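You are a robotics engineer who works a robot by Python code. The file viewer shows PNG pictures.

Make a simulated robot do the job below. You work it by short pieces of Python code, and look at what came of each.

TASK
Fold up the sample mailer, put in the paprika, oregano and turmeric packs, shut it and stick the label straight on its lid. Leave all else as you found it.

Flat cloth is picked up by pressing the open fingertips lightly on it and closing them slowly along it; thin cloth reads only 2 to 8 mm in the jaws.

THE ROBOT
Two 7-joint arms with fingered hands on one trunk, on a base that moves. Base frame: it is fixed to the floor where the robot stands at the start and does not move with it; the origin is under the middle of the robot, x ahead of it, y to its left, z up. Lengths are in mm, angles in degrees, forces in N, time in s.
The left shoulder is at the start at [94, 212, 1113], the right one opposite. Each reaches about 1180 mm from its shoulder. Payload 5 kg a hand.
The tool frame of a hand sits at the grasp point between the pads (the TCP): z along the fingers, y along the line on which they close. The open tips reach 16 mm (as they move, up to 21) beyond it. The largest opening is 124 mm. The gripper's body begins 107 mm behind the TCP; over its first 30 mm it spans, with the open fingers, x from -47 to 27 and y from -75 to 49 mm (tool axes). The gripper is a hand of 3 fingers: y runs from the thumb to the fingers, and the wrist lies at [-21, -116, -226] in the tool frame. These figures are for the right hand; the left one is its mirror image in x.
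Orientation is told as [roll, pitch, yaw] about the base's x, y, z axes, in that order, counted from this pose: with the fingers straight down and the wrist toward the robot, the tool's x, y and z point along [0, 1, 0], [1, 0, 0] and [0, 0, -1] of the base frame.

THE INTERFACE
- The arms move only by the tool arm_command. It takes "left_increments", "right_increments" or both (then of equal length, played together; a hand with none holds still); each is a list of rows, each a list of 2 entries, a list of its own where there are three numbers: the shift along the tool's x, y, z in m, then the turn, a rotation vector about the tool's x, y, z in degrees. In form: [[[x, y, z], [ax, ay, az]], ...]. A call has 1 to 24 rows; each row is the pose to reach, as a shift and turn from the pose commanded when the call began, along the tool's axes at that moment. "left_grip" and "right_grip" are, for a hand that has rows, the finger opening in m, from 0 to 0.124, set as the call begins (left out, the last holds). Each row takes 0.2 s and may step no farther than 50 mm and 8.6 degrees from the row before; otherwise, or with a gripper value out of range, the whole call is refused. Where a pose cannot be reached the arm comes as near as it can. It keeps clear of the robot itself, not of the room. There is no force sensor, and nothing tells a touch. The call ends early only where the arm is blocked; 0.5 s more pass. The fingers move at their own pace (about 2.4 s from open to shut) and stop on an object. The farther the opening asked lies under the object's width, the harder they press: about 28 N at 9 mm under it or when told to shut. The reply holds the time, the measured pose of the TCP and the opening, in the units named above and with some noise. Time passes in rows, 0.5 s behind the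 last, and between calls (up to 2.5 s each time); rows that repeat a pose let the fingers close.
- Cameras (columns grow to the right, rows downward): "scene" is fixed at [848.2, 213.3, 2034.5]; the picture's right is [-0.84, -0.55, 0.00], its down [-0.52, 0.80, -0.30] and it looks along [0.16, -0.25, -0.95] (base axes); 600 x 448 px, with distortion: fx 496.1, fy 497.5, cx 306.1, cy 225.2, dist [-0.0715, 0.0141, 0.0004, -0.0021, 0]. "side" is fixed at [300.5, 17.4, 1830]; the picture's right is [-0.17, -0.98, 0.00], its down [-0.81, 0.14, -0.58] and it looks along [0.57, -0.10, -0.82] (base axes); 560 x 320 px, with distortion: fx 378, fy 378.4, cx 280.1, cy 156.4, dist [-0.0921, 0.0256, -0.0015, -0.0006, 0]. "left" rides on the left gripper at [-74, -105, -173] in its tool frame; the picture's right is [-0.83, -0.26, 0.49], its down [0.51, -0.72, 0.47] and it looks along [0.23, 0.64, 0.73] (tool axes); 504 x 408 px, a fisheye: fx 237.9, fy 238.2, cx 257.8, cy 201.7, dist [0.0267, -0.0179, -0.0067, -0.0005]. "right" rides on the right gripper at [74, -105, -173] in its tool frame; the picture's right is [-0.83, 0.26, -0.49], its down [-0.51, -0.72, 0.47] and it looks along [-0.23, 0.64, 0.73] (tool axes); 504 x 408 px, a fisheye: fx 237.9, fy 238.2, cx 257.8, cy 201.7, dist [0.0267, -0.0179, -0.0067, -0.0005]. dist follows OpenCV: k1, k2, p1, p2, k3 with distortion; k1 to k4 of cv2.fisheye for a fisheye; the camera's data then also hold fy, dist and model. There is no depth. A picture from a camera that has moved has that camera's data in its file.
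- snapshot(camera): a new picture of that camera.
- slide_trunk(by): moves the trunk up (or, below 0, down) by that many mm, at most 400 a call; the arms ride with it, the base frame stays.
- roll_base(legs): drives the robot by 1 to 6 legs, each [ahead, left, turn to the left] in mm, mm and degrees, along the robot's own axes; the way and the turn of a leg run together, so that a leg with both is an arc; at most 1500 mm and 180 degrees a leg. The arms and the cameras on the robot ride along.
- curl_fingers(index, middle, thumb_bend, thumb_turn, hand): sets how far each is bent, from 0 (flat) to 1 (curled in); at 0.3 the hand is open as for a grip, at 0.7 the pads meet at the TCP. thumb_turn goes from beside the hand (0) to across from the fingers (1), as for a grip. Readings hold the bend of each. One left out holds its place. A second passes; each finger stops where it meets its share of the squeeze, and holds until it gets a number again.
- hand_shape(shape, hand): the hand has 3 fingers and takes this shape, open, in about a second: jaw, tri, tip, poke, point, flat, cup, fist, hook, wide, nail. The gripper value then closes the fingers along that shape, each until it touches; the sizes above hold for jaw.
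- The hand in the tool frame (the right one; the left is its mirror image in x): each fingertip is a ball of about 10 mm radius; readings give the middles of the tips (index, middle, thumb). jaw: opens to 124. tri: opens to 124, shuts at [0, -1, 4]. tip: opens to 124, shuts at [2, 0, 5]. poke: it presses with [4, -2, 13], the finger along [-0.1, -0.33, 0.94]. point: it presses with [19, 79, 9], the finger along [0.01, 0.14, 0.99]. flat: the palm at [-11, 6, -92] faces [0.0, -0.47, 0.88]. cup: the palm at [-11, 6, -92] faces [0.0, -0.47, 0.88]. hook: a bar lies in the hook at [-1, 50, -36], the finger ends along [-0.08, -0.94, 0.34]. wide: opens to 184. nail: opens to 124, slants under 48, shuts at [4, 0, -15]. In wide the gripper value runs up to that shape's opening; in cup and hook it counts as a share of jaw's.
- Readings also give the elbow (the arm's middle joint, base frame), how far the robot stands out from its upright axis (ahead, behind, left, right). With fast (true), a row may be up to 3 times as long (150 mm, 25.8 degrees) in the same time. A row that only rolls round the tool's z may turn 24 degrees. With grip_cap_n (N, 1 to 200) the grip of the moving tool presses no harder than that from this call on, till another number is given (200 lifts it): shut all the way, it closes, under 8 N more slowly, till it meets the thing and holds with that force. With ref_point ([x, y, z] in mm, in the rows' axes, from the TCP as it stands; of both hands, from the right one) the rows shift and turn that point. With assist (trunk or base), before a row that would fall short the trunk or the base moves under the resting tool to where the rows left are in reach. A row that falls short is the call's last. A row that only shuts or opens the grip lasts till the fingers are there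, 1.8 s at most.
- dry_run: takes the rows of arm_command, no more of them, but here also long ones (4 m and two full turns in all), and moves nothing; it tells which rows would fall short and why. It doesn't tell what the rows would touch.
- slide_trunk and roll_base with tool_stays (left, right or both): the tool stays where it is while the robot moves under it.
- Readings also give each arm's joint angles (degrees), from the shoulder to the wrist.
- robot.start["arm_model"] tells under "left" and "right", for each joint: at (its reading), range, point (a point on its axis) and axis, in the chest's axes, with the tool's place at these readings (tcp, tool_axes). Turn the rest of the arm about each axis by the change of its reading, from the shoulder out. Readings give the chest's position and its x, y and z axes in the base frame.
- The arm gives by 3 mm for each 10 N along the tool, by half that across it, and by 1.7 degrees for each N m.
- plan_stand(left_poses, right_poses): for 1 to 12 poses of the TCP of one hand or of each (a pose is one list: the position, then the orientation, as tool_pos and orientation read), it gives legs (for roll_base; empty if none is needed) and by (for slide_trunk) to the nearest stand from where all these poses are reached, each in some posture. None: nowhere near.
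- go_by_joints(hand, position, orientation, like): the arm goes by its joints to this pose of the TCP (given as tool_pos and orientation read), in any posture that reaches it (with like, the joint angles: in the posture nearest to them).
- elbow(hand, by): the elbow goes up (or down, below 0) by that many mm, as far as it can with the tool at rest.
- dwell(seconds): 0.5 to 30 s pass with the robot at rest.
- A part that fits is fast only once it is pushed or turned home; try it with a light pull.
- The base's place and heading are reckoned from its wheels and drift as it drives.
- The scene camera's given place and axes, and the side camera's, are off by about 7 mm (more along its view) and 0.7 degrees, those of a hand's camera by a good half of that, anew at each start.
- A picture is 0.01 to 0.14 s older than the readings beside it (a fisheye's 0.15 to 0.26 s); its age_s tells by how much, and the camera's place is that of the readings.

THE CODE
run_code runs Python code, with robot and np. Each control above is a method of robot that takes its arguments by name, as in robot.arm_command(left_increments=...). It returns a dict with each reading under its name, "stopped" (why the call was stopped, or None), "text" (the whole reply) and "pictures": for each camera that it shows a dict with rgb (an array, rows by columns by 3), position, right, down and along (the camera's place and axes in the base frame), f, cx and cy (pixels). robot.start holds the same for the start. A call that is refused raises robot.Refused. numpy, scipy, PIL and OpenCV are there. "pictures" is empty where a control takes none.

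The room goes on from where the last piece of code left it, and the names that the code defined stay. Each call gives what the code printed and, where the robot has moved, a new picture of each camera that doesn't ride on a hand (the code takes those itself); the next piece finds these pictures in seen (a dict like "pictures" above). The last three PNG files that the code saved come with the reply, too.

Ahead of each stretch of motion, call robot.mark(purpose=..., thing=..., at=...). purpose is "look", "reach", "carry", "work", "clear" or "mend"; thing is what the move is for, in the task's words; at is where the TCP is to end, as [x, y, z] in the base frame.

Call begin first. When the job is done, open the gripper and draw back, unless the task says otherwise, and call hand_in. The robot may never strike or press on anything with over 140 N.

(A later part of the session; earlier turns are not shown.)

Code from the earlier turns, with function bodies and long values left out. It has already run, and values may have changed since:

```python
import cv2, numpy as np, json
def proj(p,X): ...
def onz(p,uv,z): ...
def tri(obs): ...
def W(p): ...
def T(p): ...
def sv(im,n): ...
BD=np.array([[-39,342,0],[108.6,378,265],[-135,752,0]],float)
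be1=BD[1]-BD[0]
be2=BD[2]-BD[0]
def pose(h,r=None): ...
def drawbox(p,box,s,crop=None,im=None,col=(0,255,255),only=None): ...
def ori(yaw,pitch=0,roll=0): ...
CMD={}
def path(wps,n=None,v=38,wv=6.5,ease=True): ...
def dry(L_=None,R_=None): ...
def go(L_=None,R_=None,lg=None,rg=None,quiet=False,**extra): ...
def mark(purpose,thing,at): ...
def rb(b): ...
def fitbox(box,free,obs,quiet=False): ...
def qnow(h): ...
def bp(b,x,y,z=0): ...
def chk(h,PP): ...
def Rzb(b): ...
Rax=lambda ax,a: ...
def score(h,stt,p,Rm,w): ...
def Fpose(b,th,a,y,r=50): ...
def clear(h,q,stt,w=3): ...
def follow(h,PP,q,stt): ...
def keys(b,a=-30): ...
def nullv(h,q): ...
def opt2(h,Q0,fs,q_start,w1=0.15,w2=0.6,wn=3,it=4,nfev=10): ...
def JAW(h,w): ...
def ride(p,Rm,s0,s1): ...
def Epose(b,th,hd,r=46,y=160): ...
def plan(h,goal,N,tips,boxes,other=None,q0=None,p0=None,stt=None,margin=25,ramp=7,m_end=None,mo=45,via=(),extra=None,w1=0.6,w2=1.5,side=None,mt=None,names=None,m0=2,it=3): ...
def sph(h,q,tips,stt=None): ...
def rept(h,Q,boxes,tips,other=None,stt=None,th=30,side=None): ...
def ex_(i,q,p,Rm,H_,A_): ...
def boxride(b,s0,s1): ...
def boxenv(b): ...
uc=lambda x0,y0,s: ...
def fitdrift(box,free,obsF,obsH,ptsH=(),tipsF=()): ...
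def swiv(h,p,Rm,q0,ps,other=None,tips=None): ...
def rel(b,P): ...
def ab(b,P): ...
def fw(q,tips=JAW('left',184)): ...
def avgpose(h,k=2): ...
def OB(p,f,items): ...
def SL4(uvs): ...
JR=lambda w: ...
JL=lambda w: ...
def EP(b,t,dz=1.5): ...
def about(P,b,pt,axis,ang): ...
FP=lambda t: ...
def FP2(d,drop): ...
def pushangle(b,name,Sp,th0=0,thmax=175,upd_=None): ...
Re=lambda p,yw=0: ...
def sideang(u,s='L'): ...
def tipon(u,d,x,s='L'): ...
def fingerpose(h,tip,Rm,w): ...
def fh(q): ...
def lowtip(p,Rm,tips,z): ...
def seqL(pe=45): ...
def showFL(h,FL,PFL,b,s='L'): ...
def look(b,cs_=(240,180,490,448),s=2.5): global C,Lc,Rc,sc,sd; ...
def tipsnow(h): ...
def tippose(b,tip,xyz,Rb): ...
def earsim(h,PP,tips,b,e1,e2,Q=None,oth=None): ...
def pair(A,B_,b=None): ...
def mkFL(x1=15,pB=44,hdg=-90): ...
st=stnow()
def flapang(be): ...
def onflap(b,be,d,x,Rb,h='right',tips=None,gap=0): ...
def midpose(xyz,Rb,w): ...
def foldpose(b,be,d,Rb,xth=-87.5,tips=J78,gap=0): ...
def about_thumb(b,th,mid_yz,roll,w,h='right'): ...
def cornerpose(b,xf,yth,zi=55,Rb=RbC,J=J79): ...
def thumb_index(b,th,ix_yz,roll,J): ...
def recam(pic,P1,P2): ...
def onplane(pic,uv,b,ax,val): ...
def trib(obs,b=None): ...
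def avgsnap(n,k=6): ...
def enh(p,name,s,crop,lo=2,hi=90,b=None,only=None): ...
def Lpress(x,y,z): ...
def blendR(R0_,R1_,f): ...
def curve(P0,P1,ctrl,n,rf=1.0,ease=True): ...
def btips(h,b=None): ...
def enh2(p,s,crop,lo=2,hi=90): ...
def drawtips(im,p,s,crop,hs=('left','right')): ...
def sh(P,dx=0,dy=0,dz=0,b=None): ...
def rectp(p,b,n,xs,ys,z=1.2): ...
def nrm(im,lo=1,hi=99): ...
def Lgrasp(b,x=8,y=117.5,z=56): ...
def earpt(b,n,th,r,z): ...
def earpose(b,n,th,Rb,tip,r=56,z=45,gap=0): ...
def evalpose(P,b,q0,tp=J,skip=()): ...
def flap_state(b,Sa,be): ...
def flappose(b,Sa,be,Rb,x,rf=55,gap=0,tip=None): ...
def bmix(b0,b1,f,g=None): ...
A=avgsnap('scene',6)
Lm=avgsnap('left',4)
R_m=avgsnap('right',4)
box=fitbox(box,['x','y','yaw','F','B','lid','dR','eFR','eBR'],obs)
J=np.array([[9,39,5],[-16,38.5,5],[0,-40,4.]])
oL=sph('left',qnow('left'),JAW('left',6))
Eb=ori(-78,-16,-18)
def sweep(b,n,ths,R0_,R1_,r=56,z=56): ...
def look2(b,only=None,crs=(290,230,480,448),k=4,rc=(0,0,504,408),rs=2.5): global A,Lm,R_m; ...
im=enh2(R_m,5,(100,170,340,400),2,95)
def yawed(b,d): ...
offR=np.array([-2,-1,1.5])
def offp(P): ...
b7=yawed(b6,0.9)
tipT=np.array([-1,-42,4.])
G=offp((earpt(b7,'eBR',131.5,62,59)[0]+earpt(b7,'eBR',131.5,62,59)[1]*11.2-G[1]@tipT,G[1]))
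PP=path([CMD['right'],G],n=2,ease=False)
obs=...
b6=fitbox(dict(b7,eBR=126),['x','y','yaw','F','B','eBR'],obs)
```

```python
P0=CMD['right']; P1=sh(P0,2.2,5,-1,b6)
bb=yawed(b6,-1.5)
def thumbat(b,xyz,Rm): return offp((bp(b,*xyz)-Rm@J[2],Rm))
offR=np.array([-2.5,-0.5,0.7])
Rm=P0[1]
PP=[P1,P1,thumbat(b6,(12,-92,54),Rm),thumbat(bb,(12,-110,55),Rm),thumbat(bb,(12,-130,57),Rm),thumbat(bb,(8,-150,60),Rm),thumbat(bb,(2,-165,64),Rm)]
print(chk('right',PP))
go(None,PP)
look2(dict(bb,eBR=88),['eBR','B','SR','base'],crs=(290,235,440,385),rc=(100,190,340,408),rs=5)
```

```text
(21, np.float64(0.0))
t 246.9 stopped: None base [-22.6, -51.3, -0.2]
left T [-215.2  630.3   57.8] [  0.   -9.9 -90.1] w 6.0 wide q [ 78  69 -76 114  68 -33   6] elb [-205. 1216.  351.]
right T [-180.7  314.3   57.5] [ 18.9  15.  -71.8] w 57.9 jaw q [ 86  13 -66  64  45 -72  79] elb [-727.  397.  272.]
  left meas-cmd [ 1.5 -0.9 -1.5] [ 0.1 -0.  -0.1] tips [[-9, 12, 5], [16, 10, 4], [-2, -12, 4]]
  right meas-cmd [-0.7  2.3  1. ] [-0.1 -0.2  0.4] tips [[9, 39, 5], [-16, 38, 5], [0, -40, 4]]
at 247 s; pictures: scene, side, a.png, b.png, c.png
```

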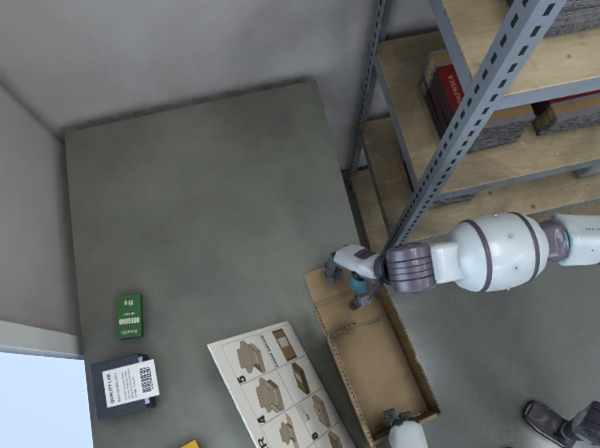

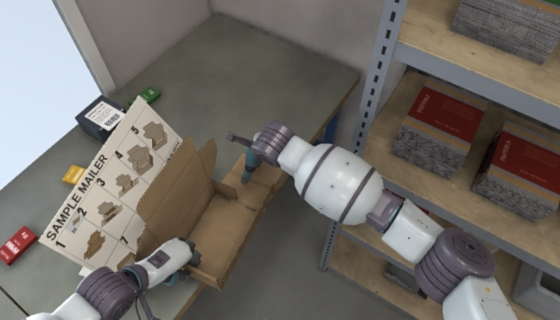

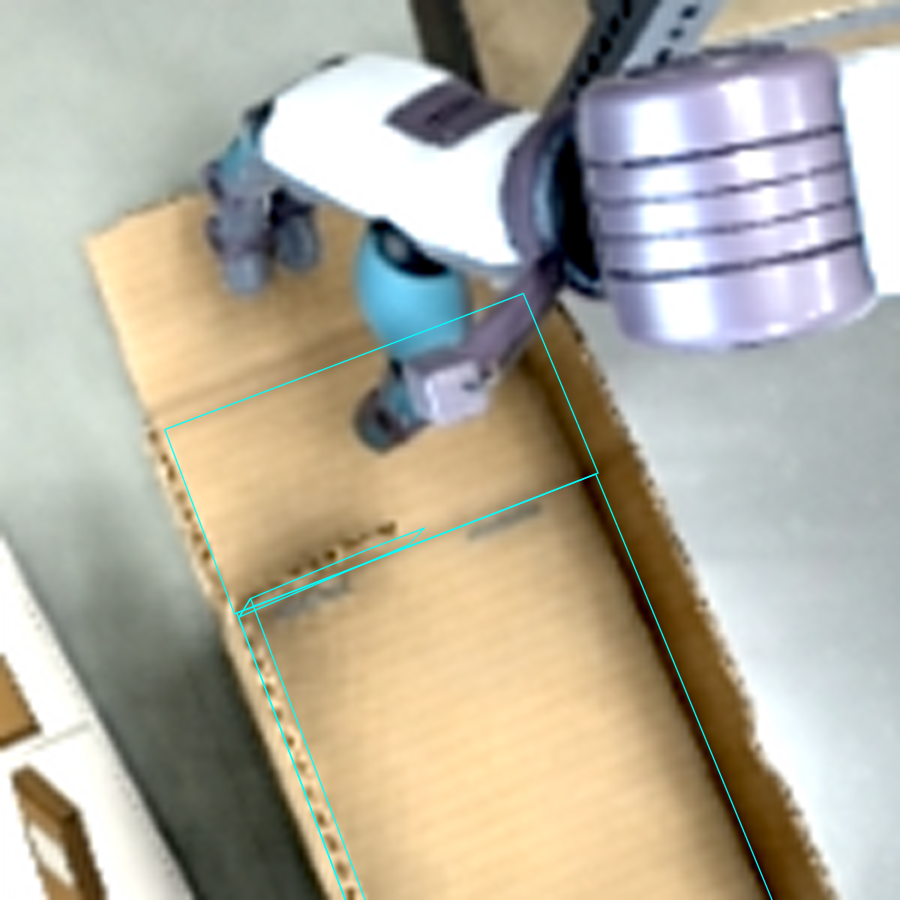

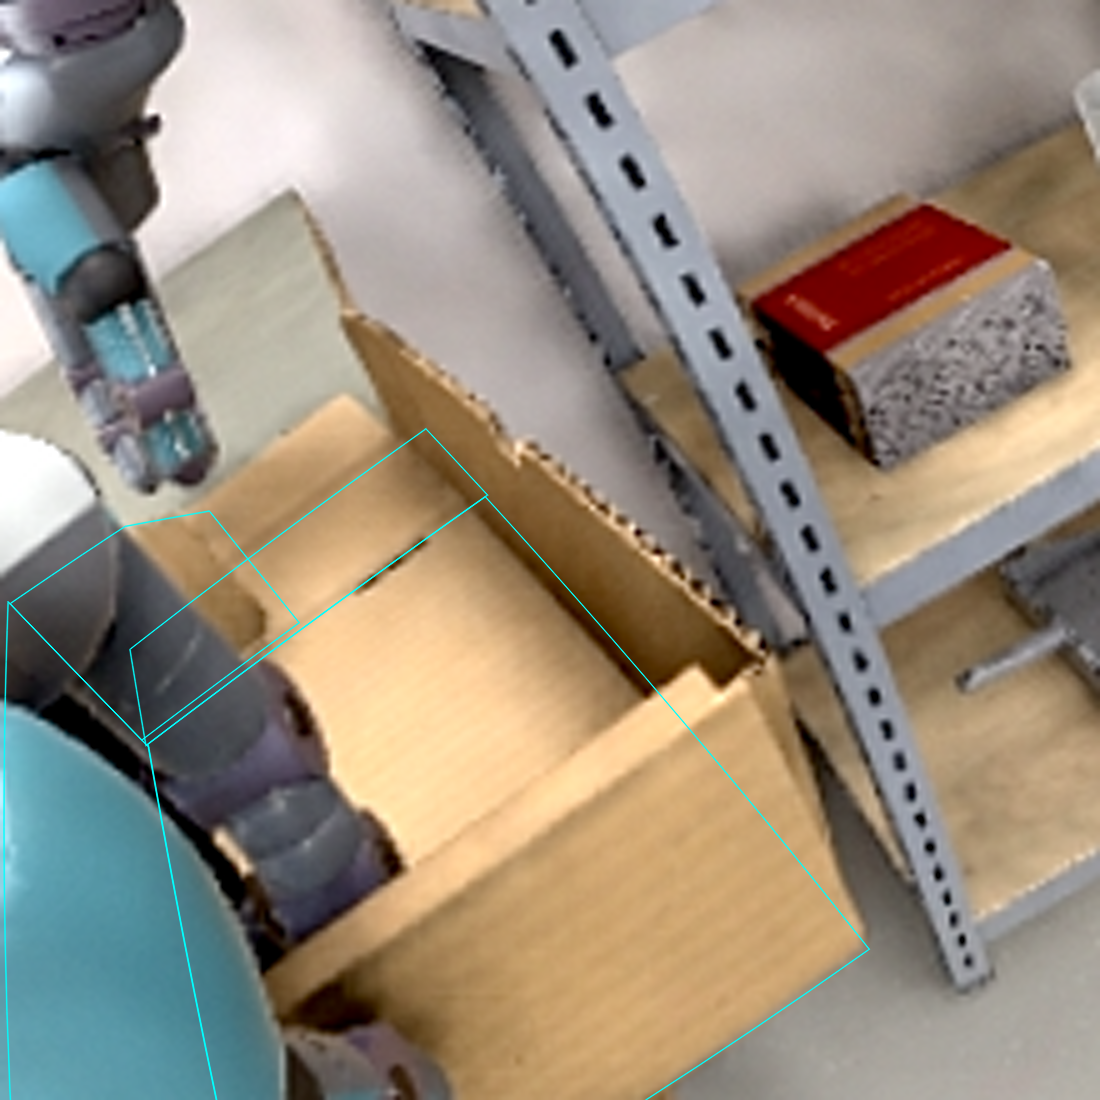

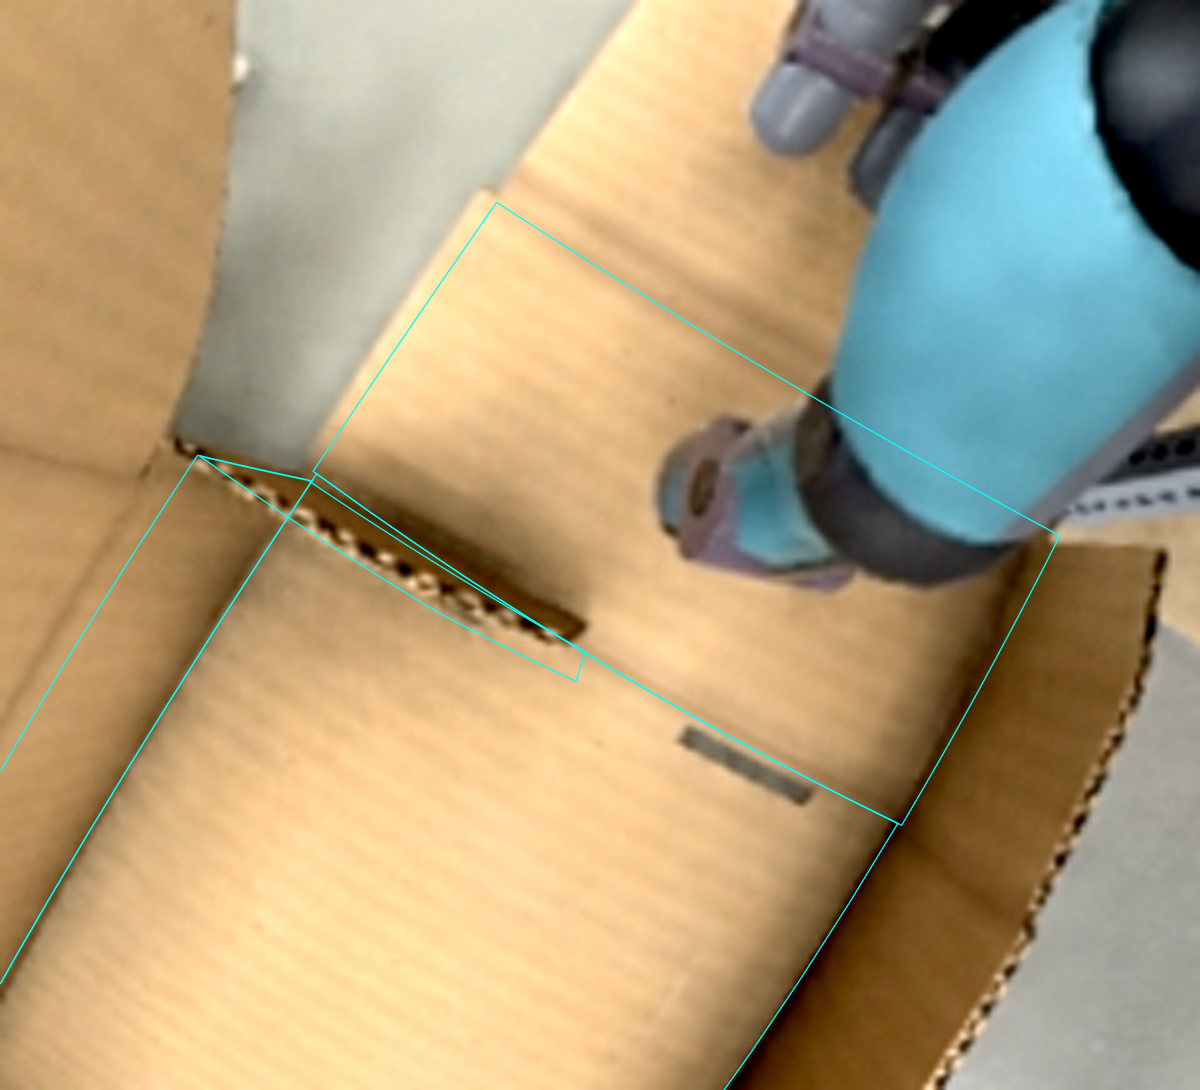

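```python
fR=uc(100,190,5); fL=uc(180,40,5); fS=uc(290,235,6)
obs=OB(A,fS,[('IR',(71.5,-281,1),(82,242)),('base',(-56.5,-114.5,1),(543,508)),('base',(-24.5,-114.5,1),(468,536))])
obs+=OB(R_m,fR,[('B',(154,-118,0),(178,445)),('base',(-56.5,-114.5,1),(808,797)),('base',(-24.5,-114.5,1),(685,735)),('SR',(77,-196.6,1),(481,189)),('base',(76,-120,1),(312,462)),('F',(-154,-118,0),(1030,917))])
obs+=OB(Lm,fL,[('base',(-77,121,-1.2),(866,932)),('base',(-56.5,-114.5,1),(428,541)),('base',(-24.5,-114.5,1),(353,595)),('F',(-154,119,0),(770,658))])
b6=fitbox(b6,['x','y','yaw','F','B'],obs)
print('ear bottom end',trib([(R_m,fR(586,625)),(Lm,fL(266,622))],b6))
print('ear top end',trib([(R_m,fR(565,643)),(A,fS(397,526))],b6), trib([(R_m,fR(565,643)),(Lm,fL(195,528))],b6))
print('eFR top end',trib([(R_m,fR(1163,552)),(Lm,fL(343,316))],b6))
```

```text
{'c': (-210.8, 512.1), 'yaw': 6.7, 'B': 90.9, 'lid': -1.0, 'F': 85.1, 'dL': 10.3, 'eBL': 90.0, 'eFL': 90.0, 'z': 1.0, 'SL': 89.5, 'TL': 90.0, 'IL': 90.0, 'dR': -2.2, 'eFR': -2.1, 'eBR': 127.4} res [[1.1, -1.8], [0.4, -1.2], [0.5, -0.8], [0.7, -1.1], [-0.9, -1.2], [-1.9, -2.1], [-0.0, 0.1], [-1.5, 0.3], [-3.1, 0.6], [1.1, 1.7], [1.1, -1.4], [1.5, -1.5], [0.3, -1.1]]
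ear bottom end (array([   6.9, -124.1,    8.6]), [[-3.1, -1.3], [1.5, -1.2]])
ear top end (array([   5.7, -123.2,   43.3]), [[-0.5, -1.4], [0.6, 0.2]]) (array([   6. , -123.3,   54.5]), [[-1.6, -0.7], [0.7, -0.6]])
eFR top end (array([ -81.1, -188.6,   62.8]), [[-1.5, -0.5], [0.4, -0.6]])
at 247 s; pictures: none, as the robot has not moved
```

```python
box=dict(b6,eBR=85.4); offR=np.array([-1.5,0.5,0.8])
Fa=ori(-78,-15,-14); Fb=ori(-80,-18,-16)
ths=[0,14,30,48,66,84,101,115,124,129]
SW=[offp(earpose(dict(box,F=85+5*min(th/48,1)),'eFR',th,blendR(Fa,Fb,th/130),J[2],r=57,z=54)) for th in ths]
Rm=Rzb(box)@Fa
app=path([CMD['right'],thumbat(box,(-40,-203,60),blendR(CMD['right'][1],Rm,.5)),thumbat(box,(-84,-211,56),Rm),thumbat(box,(-104,-197,54),Rm),thumbat(box,(-103,-179,54),Rm)],n=7,ease=False)
PP=app+SW; bs=[box]*7+[dict(box,eFR=th,F=85+5*min(th/48,1)) for th in ths]
Q,e=follow('right',PP,qnow('right'),st); rept('right',Q,bs,J,other=oL,th=15); print(e,chk('right',PP))
```

```text
0 [-5, -221, 55] [87, 13, -66, 61, 46, -71, 75] table:26 | 
1 [-19, -236, 54] [87, 14, -66, 61, 47, -70, 73] table:25 | 
2 [-35, -244, 52] [87, 16, -66, 62, 48, -71, 71] table:23 | 
3 [-55, -249, 50] [86, 18, -66, 64, 48, -71, 69] table:22 | 
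4 [-75, -250, 49] [86, 20, -66, 67, 49, -72, 68] table:20 | eFR:11#26
5 [-92, -238, 47] [85, 23, -66, 72, 48, -73, 70] table:25 | eFR:10#26
6 [-92, -218, 47] [84, 23, -66, 75, 47, -74, 73] table:25 | eFR:8#26
7 [-81, -214, 46] [84, 22, -67, 74, 47, -74, 73] table:20 | eFR:-1#25
8 [-65, -215, 47] [85, 20, -67, 71, 47, -73, 72] table:18 | eFR:-1#26
9 [-48, -212, 47] [85, 18, -67, 68, 47, -73, 72] table:18 | eFR:-0#26
10 [-30, -204, 46] [86, 16, -67, 66, 47, -73, 72] table:17 | eFR:-0#26
11 [-18, -190, 46] [86, 15, -67, 66, 47, -73, 74] table:16 | eFR:0#26 IR:15#19
12 [-10, -174, 46] [85, 14, -67, 67, 47, -74, 75] table:16 | eFR:0#25 eBR:15#26 TR:15#19 IR:14#19
13 [-7, -157, 45] [85, 14, -67, 69, 46, -75, 77] table:15 | eFR:-0#25 eBR:10#26 SR:14#19 TR:14#19
14 [-9, -143, 45] [84, 14, -67, 71, 46, -76, 79] table:15 | eFR:-1#25 SR:13#19
15 [-12, -134, 45] [84, 15, -67, 73, 46, -76, 80] table:15 | eFR:-2#25 SR:13#19
16 [-14, -130, 45] [84, 15, -67, 74, 45, -76, 81] table:14 | eFR:-2#25 SR:13#19
0.27305528492881714 (22, np.float64(1.6))
at 247 s; pictures: none, as the robot has not moved
```

```python
mark('work','fold the far front ear in',PP[-1][0])
go(None,PP)
look2(dict(box,eFR=129,F=90),['eBR','eFR','F','SR','base'],crs=(290,235,440,385),rc=(130,190,380,408),rs=5)
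```

```text
t 250.8 stopped: None base [-22.6, -51.3, -0.2]
left T [-212.7  632.3   60.2] [  0.5 -10.7 -89. ] w 5.7 wide q [ 78  70 -76 115  65 -32   9] elb [-207. 1221.  347.]
right T [-214.4  378.5   47.5] [ 16.8  17.2 -67.8] w 59.2 jaw q [ 84  16 -67  75  45 -77  80] elb [-751.  393.  249.]
  left meas-cmd [4.  1.  0.9] [-0.7 -0.5  1.1] tips [[-11, 14, 5], [15, 8, 3], [-4, -14, 3]]
  right meas-cmd [-4.9 -3.1  2.7] [-0.  -0.1  0.4] tips [[8, 39, 5], [-16, 38, 5], [-1, -42, 5]]
at 251 s; pictures: scene, side, a.png, b.png, c.png
```

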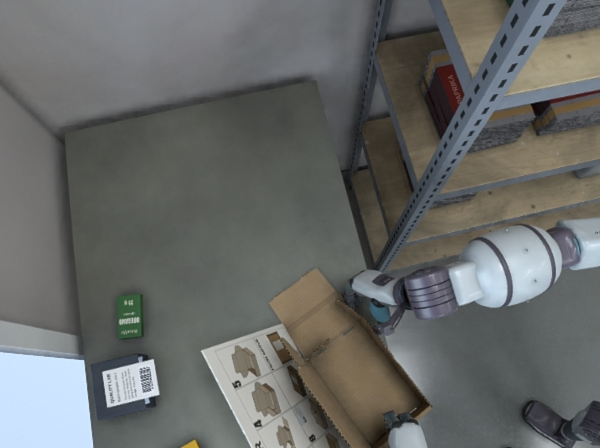

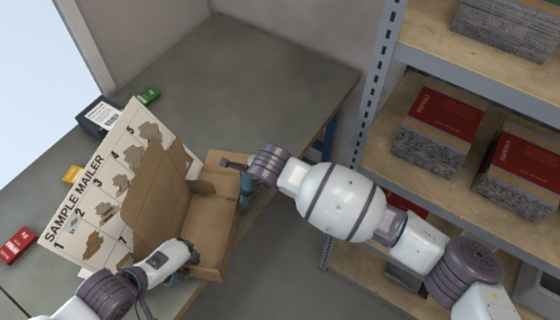

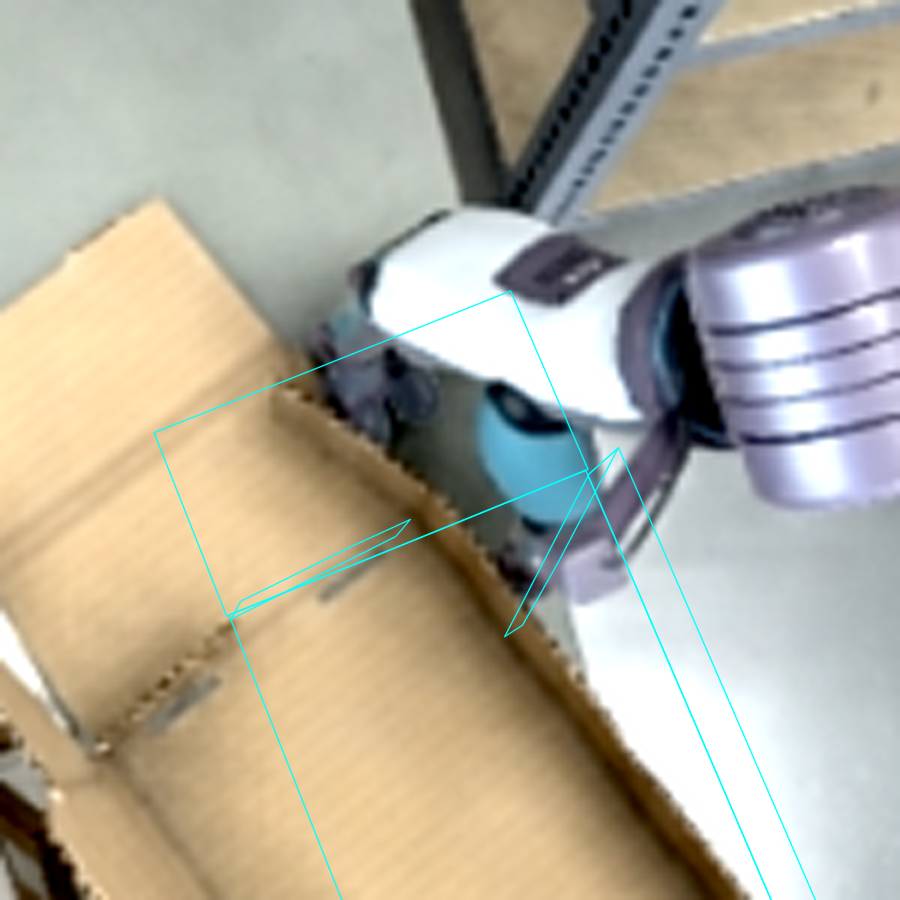

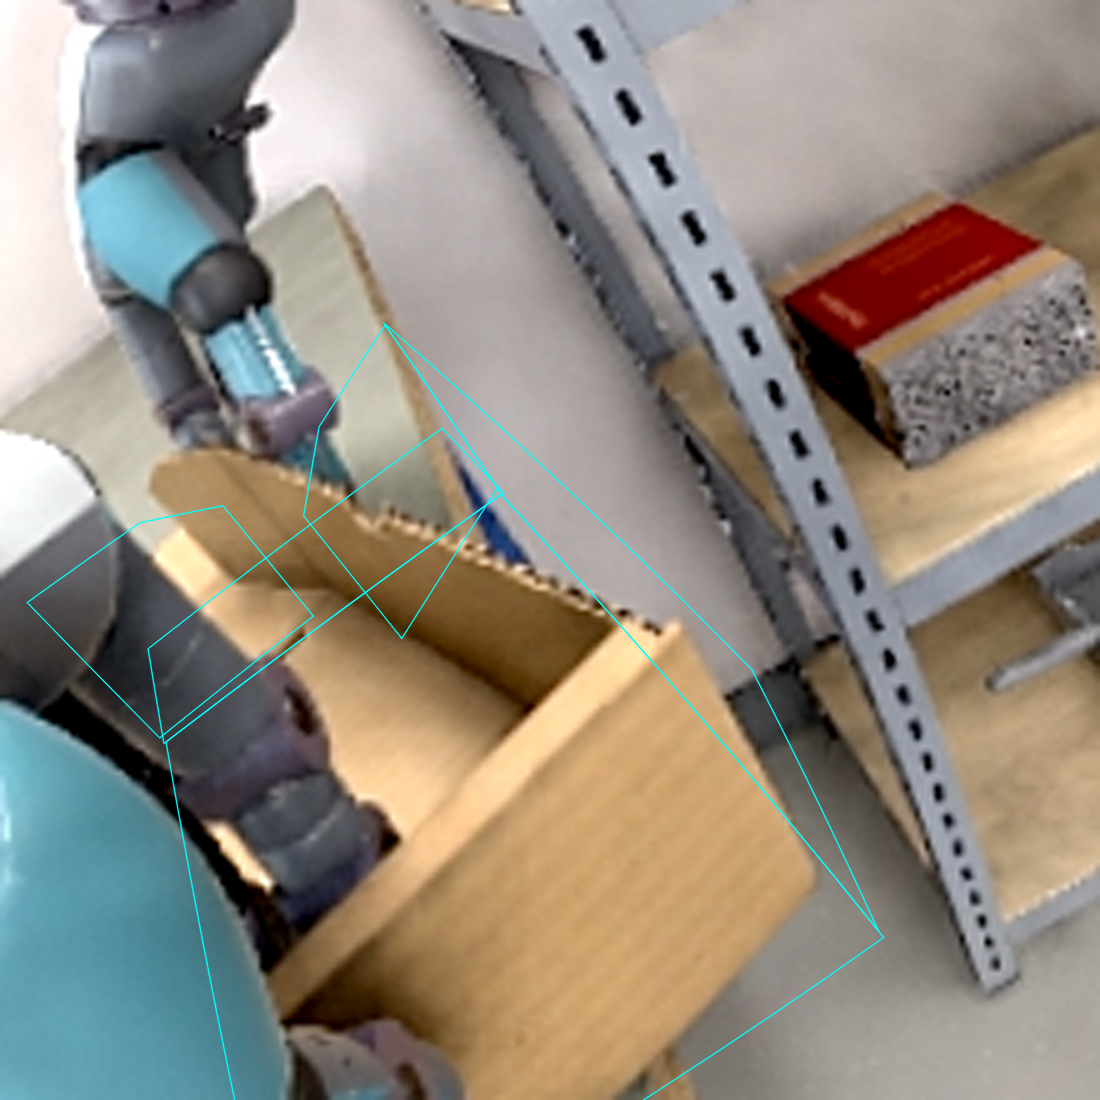

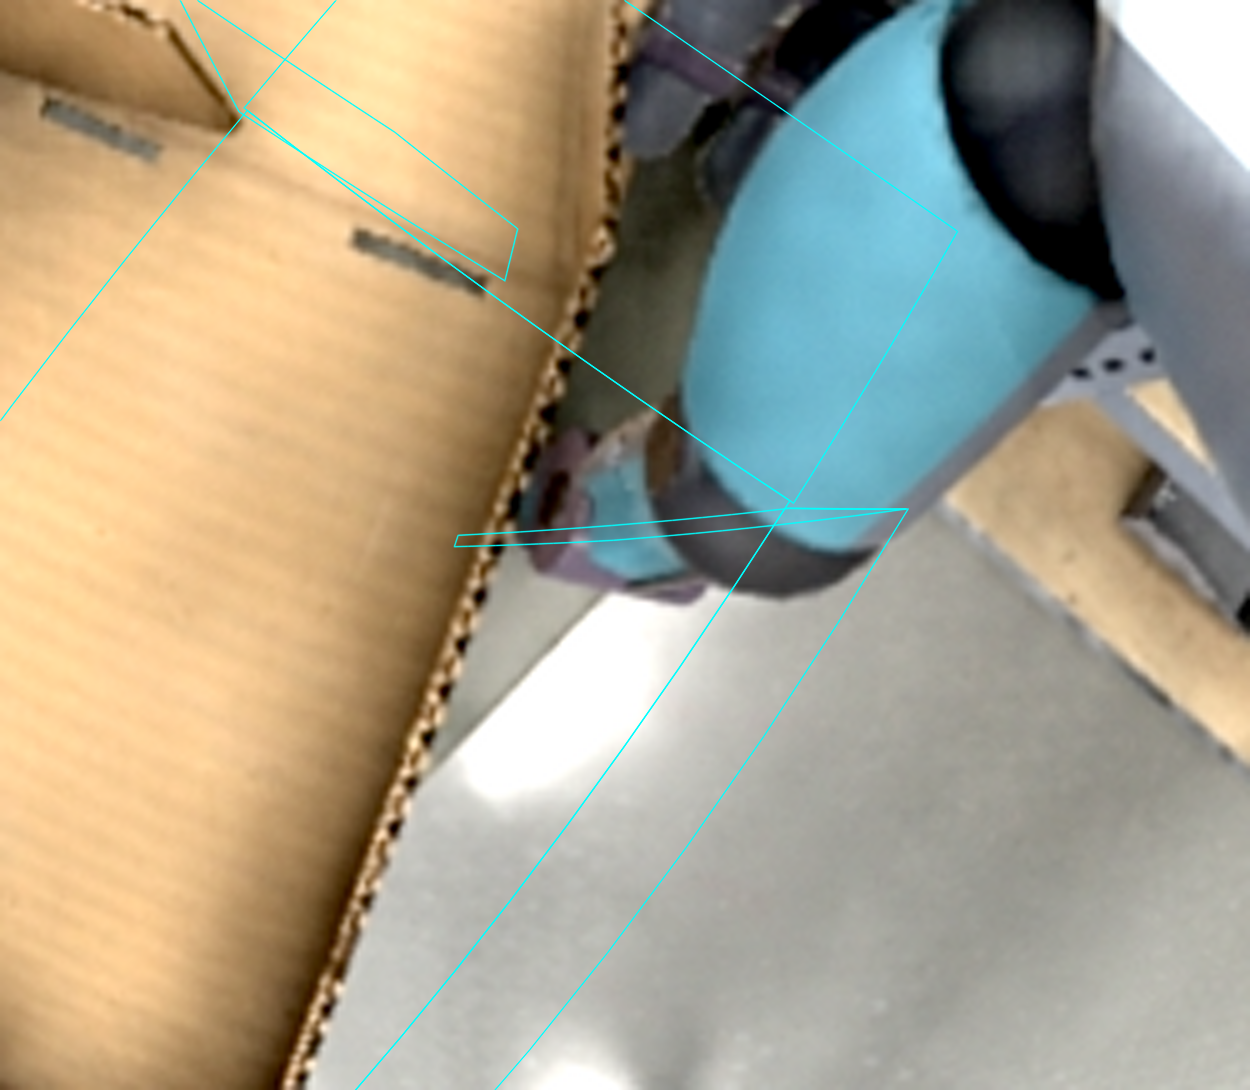

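```python
A=avgsnap('scene',8); A2=avgsnap('side',8)
sv(enh2(A,5,(190,250,440,448),2,95),'a.png'); sv(enh2(A2,4,(20,80,300,320),2,98),'b.png'); sv(enh2(R_m,2.5,(0,0,504,408),2,95),'c.png')
print(BD,be1,be2); print(proj(A,W(np.array(BD))), proj(A2,W(np.array(BD))))
```

```text
[[ -39.   342.     0. ]
 [ 108.6  378.   265. ]
 [-135.   752.     0. ]] [147.6  36.  265. ] [-96. 410.   0.]
[[287.27314904 321.00836516]
 [206.25553774 344.28513073]
 [375.79537712 493.06951538]] [[206.87529583 165.916689  ]
 [137.29619714  95.1368871 ]
 [138.66960854 297.88115063]]
at 251 s; pictures: a.png, b.png, c.png
```

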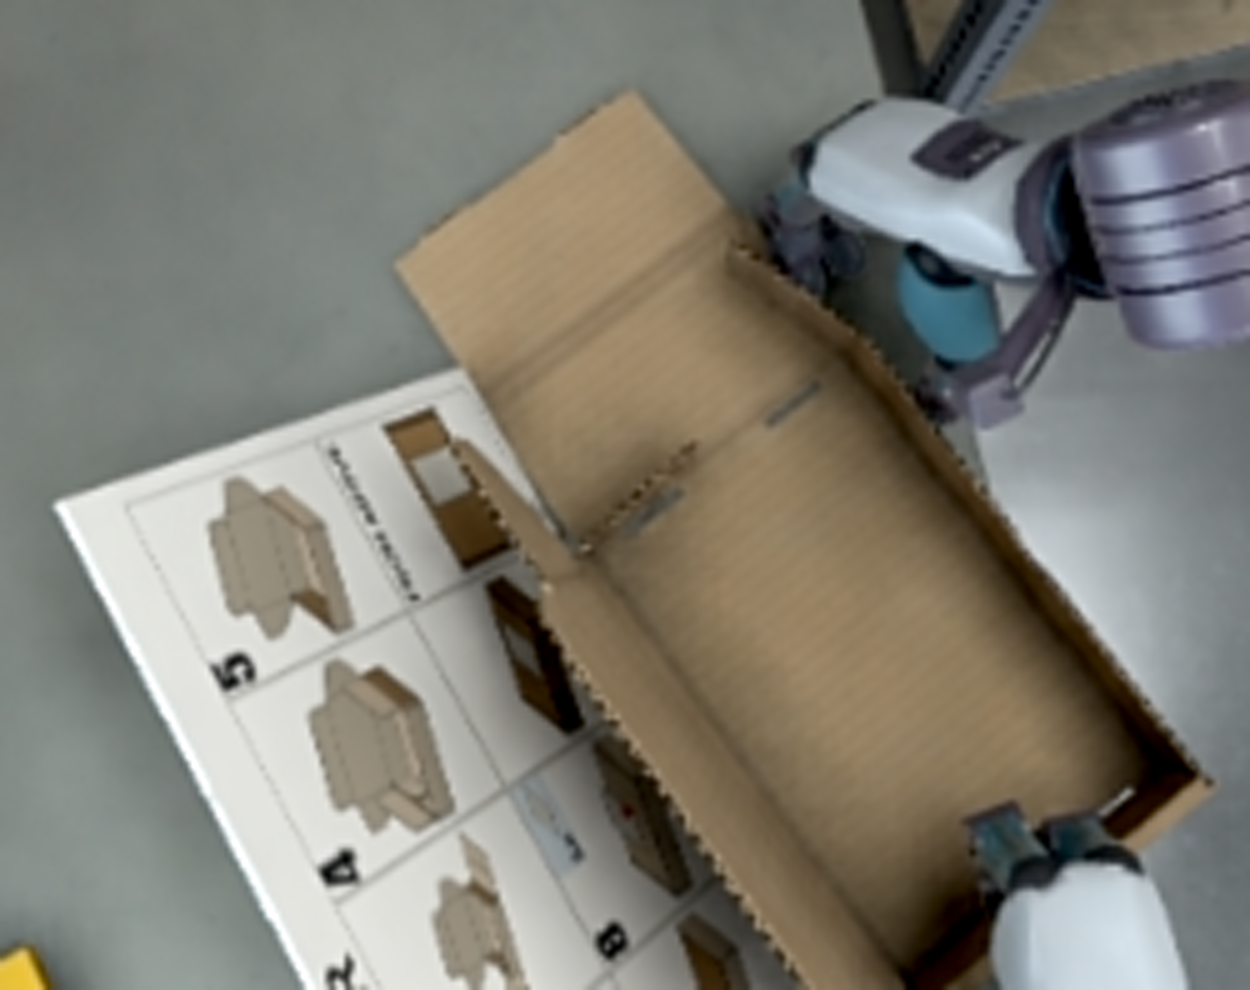

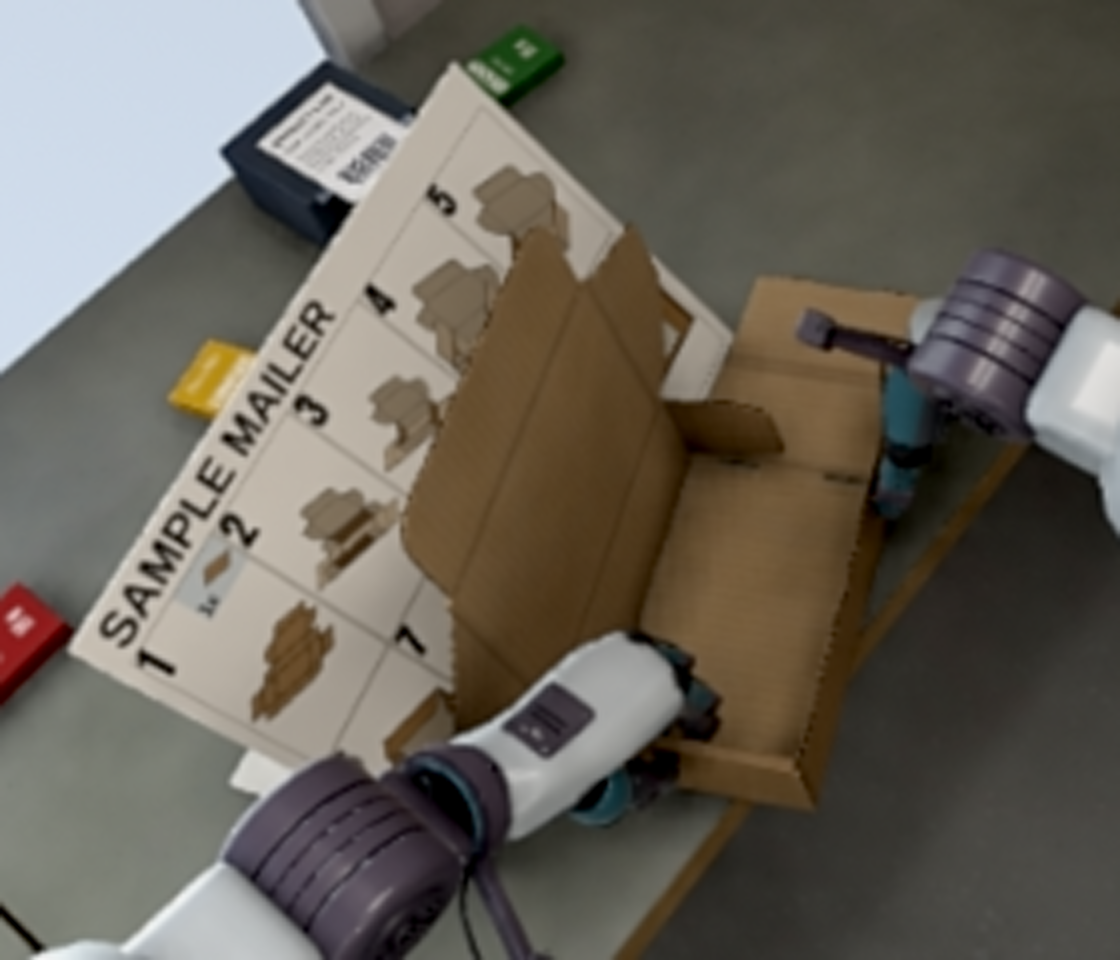

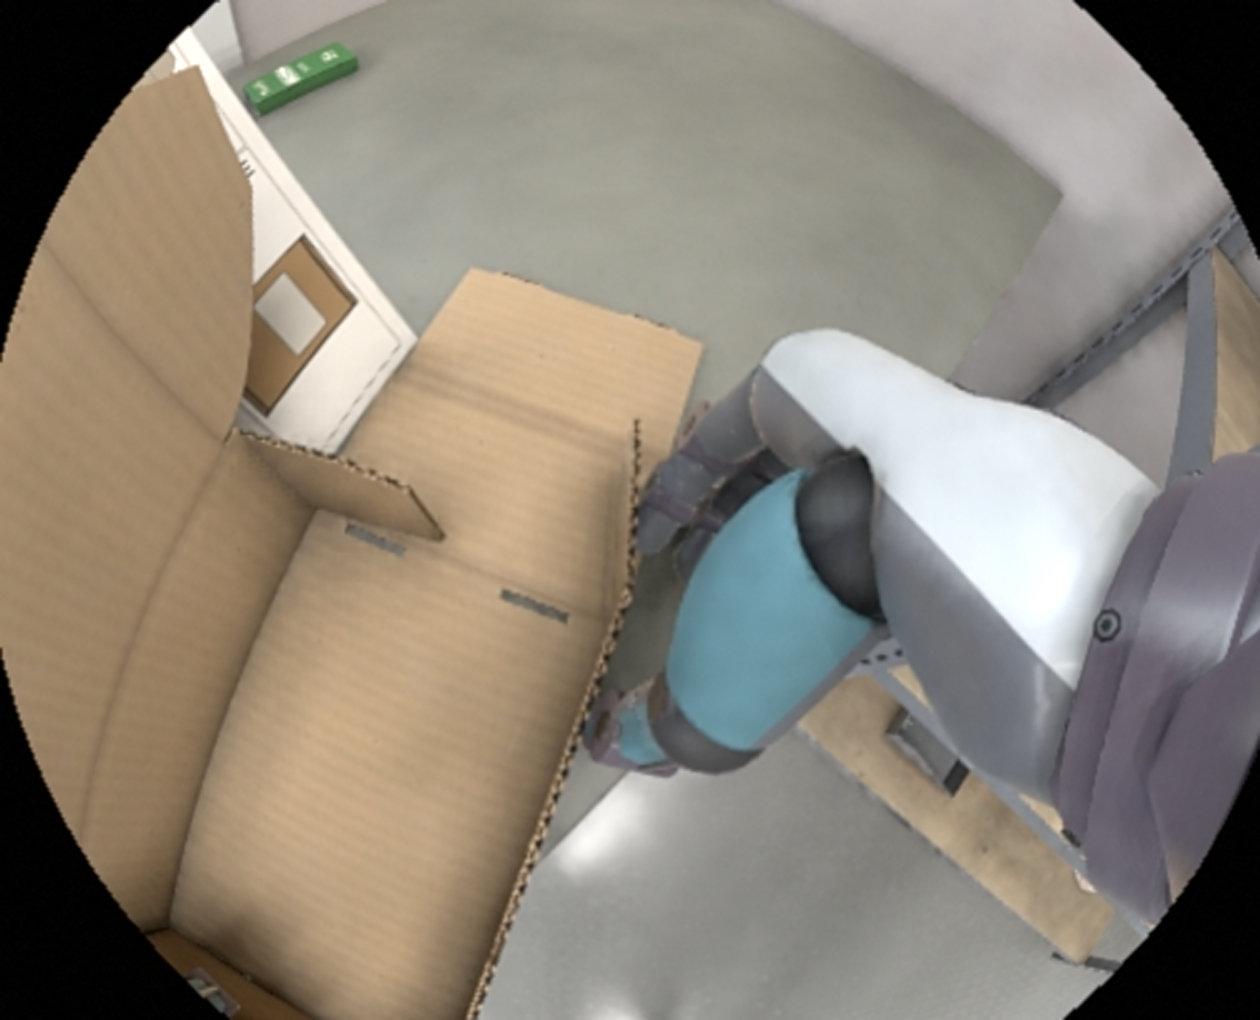

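```python
fS=uc(190,250,5); fR=uc(0,0,2.5); fL=uc(180,40,5); fD=uc(20,80,4)
obs=OB(A,fS,[('IR',(71.5,-281,1),(396,266)),('IR',(-71.5,-281,1),(634,90)),('base',(-56.5,-114.5,1),(821,384)),('base',(-24.5,-114.5,1),(767,424)),('F',(-154,119,0),(1205,778))])
obs+=OB(R_m,fR,[('IR',(71.5,-281,1),(471,268)),('IR',(-71.5,-281,1),(703,344)),('B',(154,-118,0),(237,430)),('base',(-56.5,-114.5,1),(568,619)),('base',(-24.5,-114.5,1),(501,594)),('base',(56.5,-114.5,1),(347,527)),('base',(24.5,-114.5,1),(405,550)),('base',(75,114,1),(171,922)),('F',(-154,-118,0),(627,600)),('eFR',(-136,-188,0),(637,420))])
obs+=OB(Lm,fL,[('base',(-77,121,-1.2),(816,885)),('SL',(-77,196.6,-1.2),(682,627))])
obs+=OB(A2,fD,[('base',(-77,121,-1.2),(812,810))])
b8=fitbox(dict(box,yaw=22,c=(-175,520),eFR=10,F=92,SR=0),['x','y','yaw','z','rx','ry','F','B','eFR','SR'],obs)
print(btips('right',b8),btips('left',b8))
X,r_=tri([(A,fS(55,503)),(A2,fD(452,62))]); print(T(X),r_); print(T(onz(A2,fD(70,652),852+265)), T(onz(A2,uc(0,0,2)(79,482),852+265)), T(onz(A2,uc(0,0,2)(279,192),852+265)),T(onz(A2,fD(452,62),852+265)))
print(T(onz(R_m,fR(417,340),852+2)))
```

```text
{'c': (-179.4, 521.3), 'yaw': 22.0, 'B': 84.9, 'lid': -1.0, 'F': 89.1, 'dL': 10.3, 'eBL': 90.0, 'eFL': 90.0, 'z': 0.8, 'SL': 89.5, 'TL': 90.0, 'IL': 90.0, 'dR': -2.2, 'eFR': 14.8, 'eBR': 85.4, 'SR': 0.9, 'rx': 0.7, 'ry': 1.2} res [[0.3, -0.6], [0.5, -0.9], [0.6, -0.3], [0.7, 0.1], [2.0, 0.3], [0.2, 0.4], [-0.0, -0.3], [0.3, -0.8], [-1.4, -0.6], [-1.1, -0.9], [0.1, 0.5], [-0.7, 1.1], [-0.5, -1.5], [0.1, -6.2], [-0.1, 0.7], [2.3, -0.5], [0.3, 0.3], [1.1, 0.6]]
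[[ -76.7 -156.1   33.5]
 [-100.1 -152.5   27.4]
 [ -85.7  -77.6   55.5]] [[ -4.6 105.8  57.6]
 [ 21.7 102.6  58.6]
 [ 12.1 128.8  54.9]]
[120.30523671 384.92136093 264.49346043] [array([ 0.2, -0.5]), array([-0.3,  0.1])]
[[  1.15714327 788.30191854 265.        ]] [[  0.63801991 783.12478657 265.        ]] [[102.53487187 376.97206122 265.        ]] [[119.37798345 384.38829089 265.        ]]
[[-27.86039752 343.63040712   2.        ]]
at 251 s; pictures: none, as the robot has not moved
```

```python
BD[0]=[-26,346,0]; BD[1]=[120,385,265]; BD[2]=[-135,757,0]; be1=BD[1]-BD[0]; be2=BD[2]-BD[0]
b8=dict(b8,rx=0,ry=0,z=1.0,SR=0,eFR=2,F=87,B=85)
def yawabout(P,piv,d): Rm=Rax('z',d); return (piv+Rm@(P[0]-piv),Rm@P[1])
piv=bp(b8,9.7,116.5); pivc=CMD['left'][0].copy(); print(piv,pivc,pose('left')[0])
N=10; fs=[max(0,(i-1)/(N-2)) for i in range(1,N+1)]; fs=[min(1,f-0.7*np.sin(2*np.pi*f)/(2*np.pi)) if f<=1 else 1 for f in fs]
DY=-21.5
def byaw(b,piv,d): return dict(b,yaw=b['yaw']+d,c=tuple((piv+Rax('z',d)@(np.array([*b['c'],0])-piv))[:2]))
b8s=dict(b8,c=(b8['c'][0]-2.3,b8['c'][1]-1.8)); piv=bp(b8s,9.7,116.5)
bsl=[byaw(b8s,piv,DY*f) for f in fs]; b9=bsl[-1]; print(rb(b9))
PL=[yawabout(CMD['left'],pivc,DY*f) for f in fs]
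Rm=Rzb(b9)@Fa; start=thumbat(b9,(-108,-183,55),Rm)
PR=path([CMD['right'],(CMD['right'][0]+[-30,-6,4],CMD['right'][1]),(start[0]+[12,45,4],blendR(CMD['right'][1],Rm,.7)),start],n=N,ease=False)
QL,e1=follow('left',PL,qnow('left'),st); QR,e2=follow('right',PR,qnow('right'),st)
oLs=[sph('left',q,JAW('left',6)) for q in QL]
rept('left',QL,bsl,JAW('left',6),th=-9); rept('right',QR,bsl,J,other=oLs,th=25); print(e1,e2,chk('left',PL),chk('right',PR)); dry(PL,PR)
```

```text
[-214.07654256  632.97439431    0.        ] [-216.64516129  631.25247544   59.26750026] [-212.67280947  632.29684345   60.2       ]
{'c': (-225.0, 514.6), 'yaw': 0.5, 'B': 85.0, 'lid': -1.0, 'F': 87.0, 'dL': 10.3, 'eBL': 90.0, 'eFL': 90.0, 'z': 1.0, 'SL': 89.5, 'TL': 90.0, 'IL': 90.0, 'dR': -2.2, 'eFR': 2.0, 'eBR': 85.4, 'SR': 0.0, 'rx': 0.0, 'ry': 0.0}
0 [9, 117, 59] [78, 69, -76, 114, 69, -33, 6] table:44 | 
1 [9, 117, 59] [79, 69, -76, 113, 71, -33, 3] table:44 | 
2 [9, 117, 59] [79, 69, -77, 113, 74, -32, -1] table:44 | 
3 [9, 117, 59] [80, 69, -77, 111, 81, -32, -9] table:44 | 
4 [9, 117, 59] [80, 68, -77, 110, 89, -34, -20] table:44 | 
5 [9, 117, 59] [80, 68, -77, 108, 96, -35, -29] table:44 | 
6 [9, 117, 59] [80, 67, -76, 106, 100, -37, -35] table:44 | 
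7 [9, 117, 59] [80, 67, -75, 106, 102, -39, -39] table:44 | 
8 [9, 117, 59] [80, 66, -75, 105, 104, -39, -40] table:44 | 
9 [9, 117, 59] [80, 66, -75, 105, 104, -39, -40] table:44 | 
0 [-93, -114, 47] [83, 17, -67, 77, 45, -77, 81] table:17 | F:2#26 eFR:-5#13 SR:22#13
1 [-104, -114, 49] [83, 19, -67, 79, 46, -78, 81] table:18 | F:14#26 eFR:6#13
2 [-112, -117, 50] [82, 21, -67, 81, 45, -79, 82] table:20 | F:23#26 eFR:13#13
3 [-115, -126, 51] [82, 23, -66, 84, 45, -79, 83] table:27 | eFR:15#13
4 [-113, -140, 51] [81, 24, -66, 85, 45, -80, 84] table:31 | eFR:11#13
5 [-107, -156, 52] [81, 26, -66, 87, 45, -80, 84] table:37 | F:24#26 eFR:3#13
6 [-99, -172, 52] [81, 27, -66, 87, 44, -80, 84] table:42 | F:22#26 eFR:5#13
7 [-95, -188, 51] [81, 28, -66, 87, 44, -80, 84]  | eFR:16#26
8 [-95, -205, 50] [81, 28, -66, 85, 45, -79, 83]  | eFR:17#26
9 [-97, -222, 48] [82, 28, -66, 84, 45, -78, 82]  | eFR:19#26 IR:24#13
0.15052578045189724 0.23092226752956546 (0, np.float64(4.4)) (17, np.float64(0.8))
  dry: every row is in reach
at 251 s; pictures: scene, side
```

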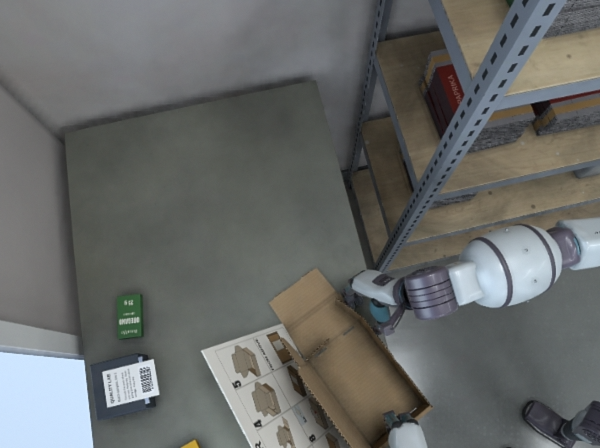

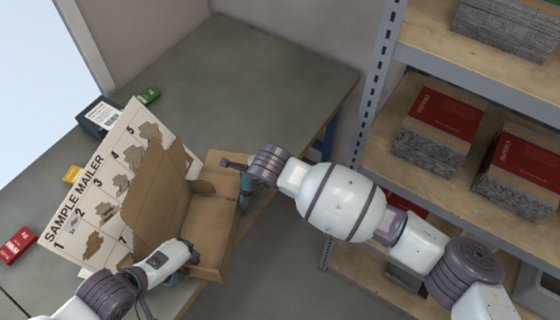

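```python
mark('mend','mailer that turned against the board',start[0])
PR=path([CMD['right'],(CMD['right'][0]+[-40,-8,4],CMD['right'][1]),(start[0]+[5,40,4],blendR(CMD['right'][1],Rm,.7)),start],n=8)
go(None,PR)
look2(b8s,['eBR','eFR','F','SR','base','IR'],crs=(250,235,450,448),rc=(0,0,504,408),rs=2.5)
```

```text
t 252.9 stopped: None base [-22.6, -51.3, -0.2]
left T [-214.6  629.6   58.6] [  0.1  -9.9 -90.3] w 6.0 wide q [ 78  69 -76 114  69 -33   6] elb [-206. 1215.  350.]
right T [-322.2  290.5   49.4] [ 14.4  14.8 -73.4] w 57.7 jaw q [ 82  29 -66  85  45 -78  82] elb [-856.  350.  256.]
  left meas-cmd [ 2.1 -1.6 -0.7] [ 0.1 -0.1 -0.2] tips [[-8, 11, 4], [15, 12, 5], [3, -12, 2]]
  right meas-cmd [-2.6 -1.2  1.5] [0.2 0.1 0.4] tips [[8, 39, 5], [-16, 38, 5], [-1, -41, 4]]
at 253 s; pictures: scene, side, a.png, b.png, c.png
```

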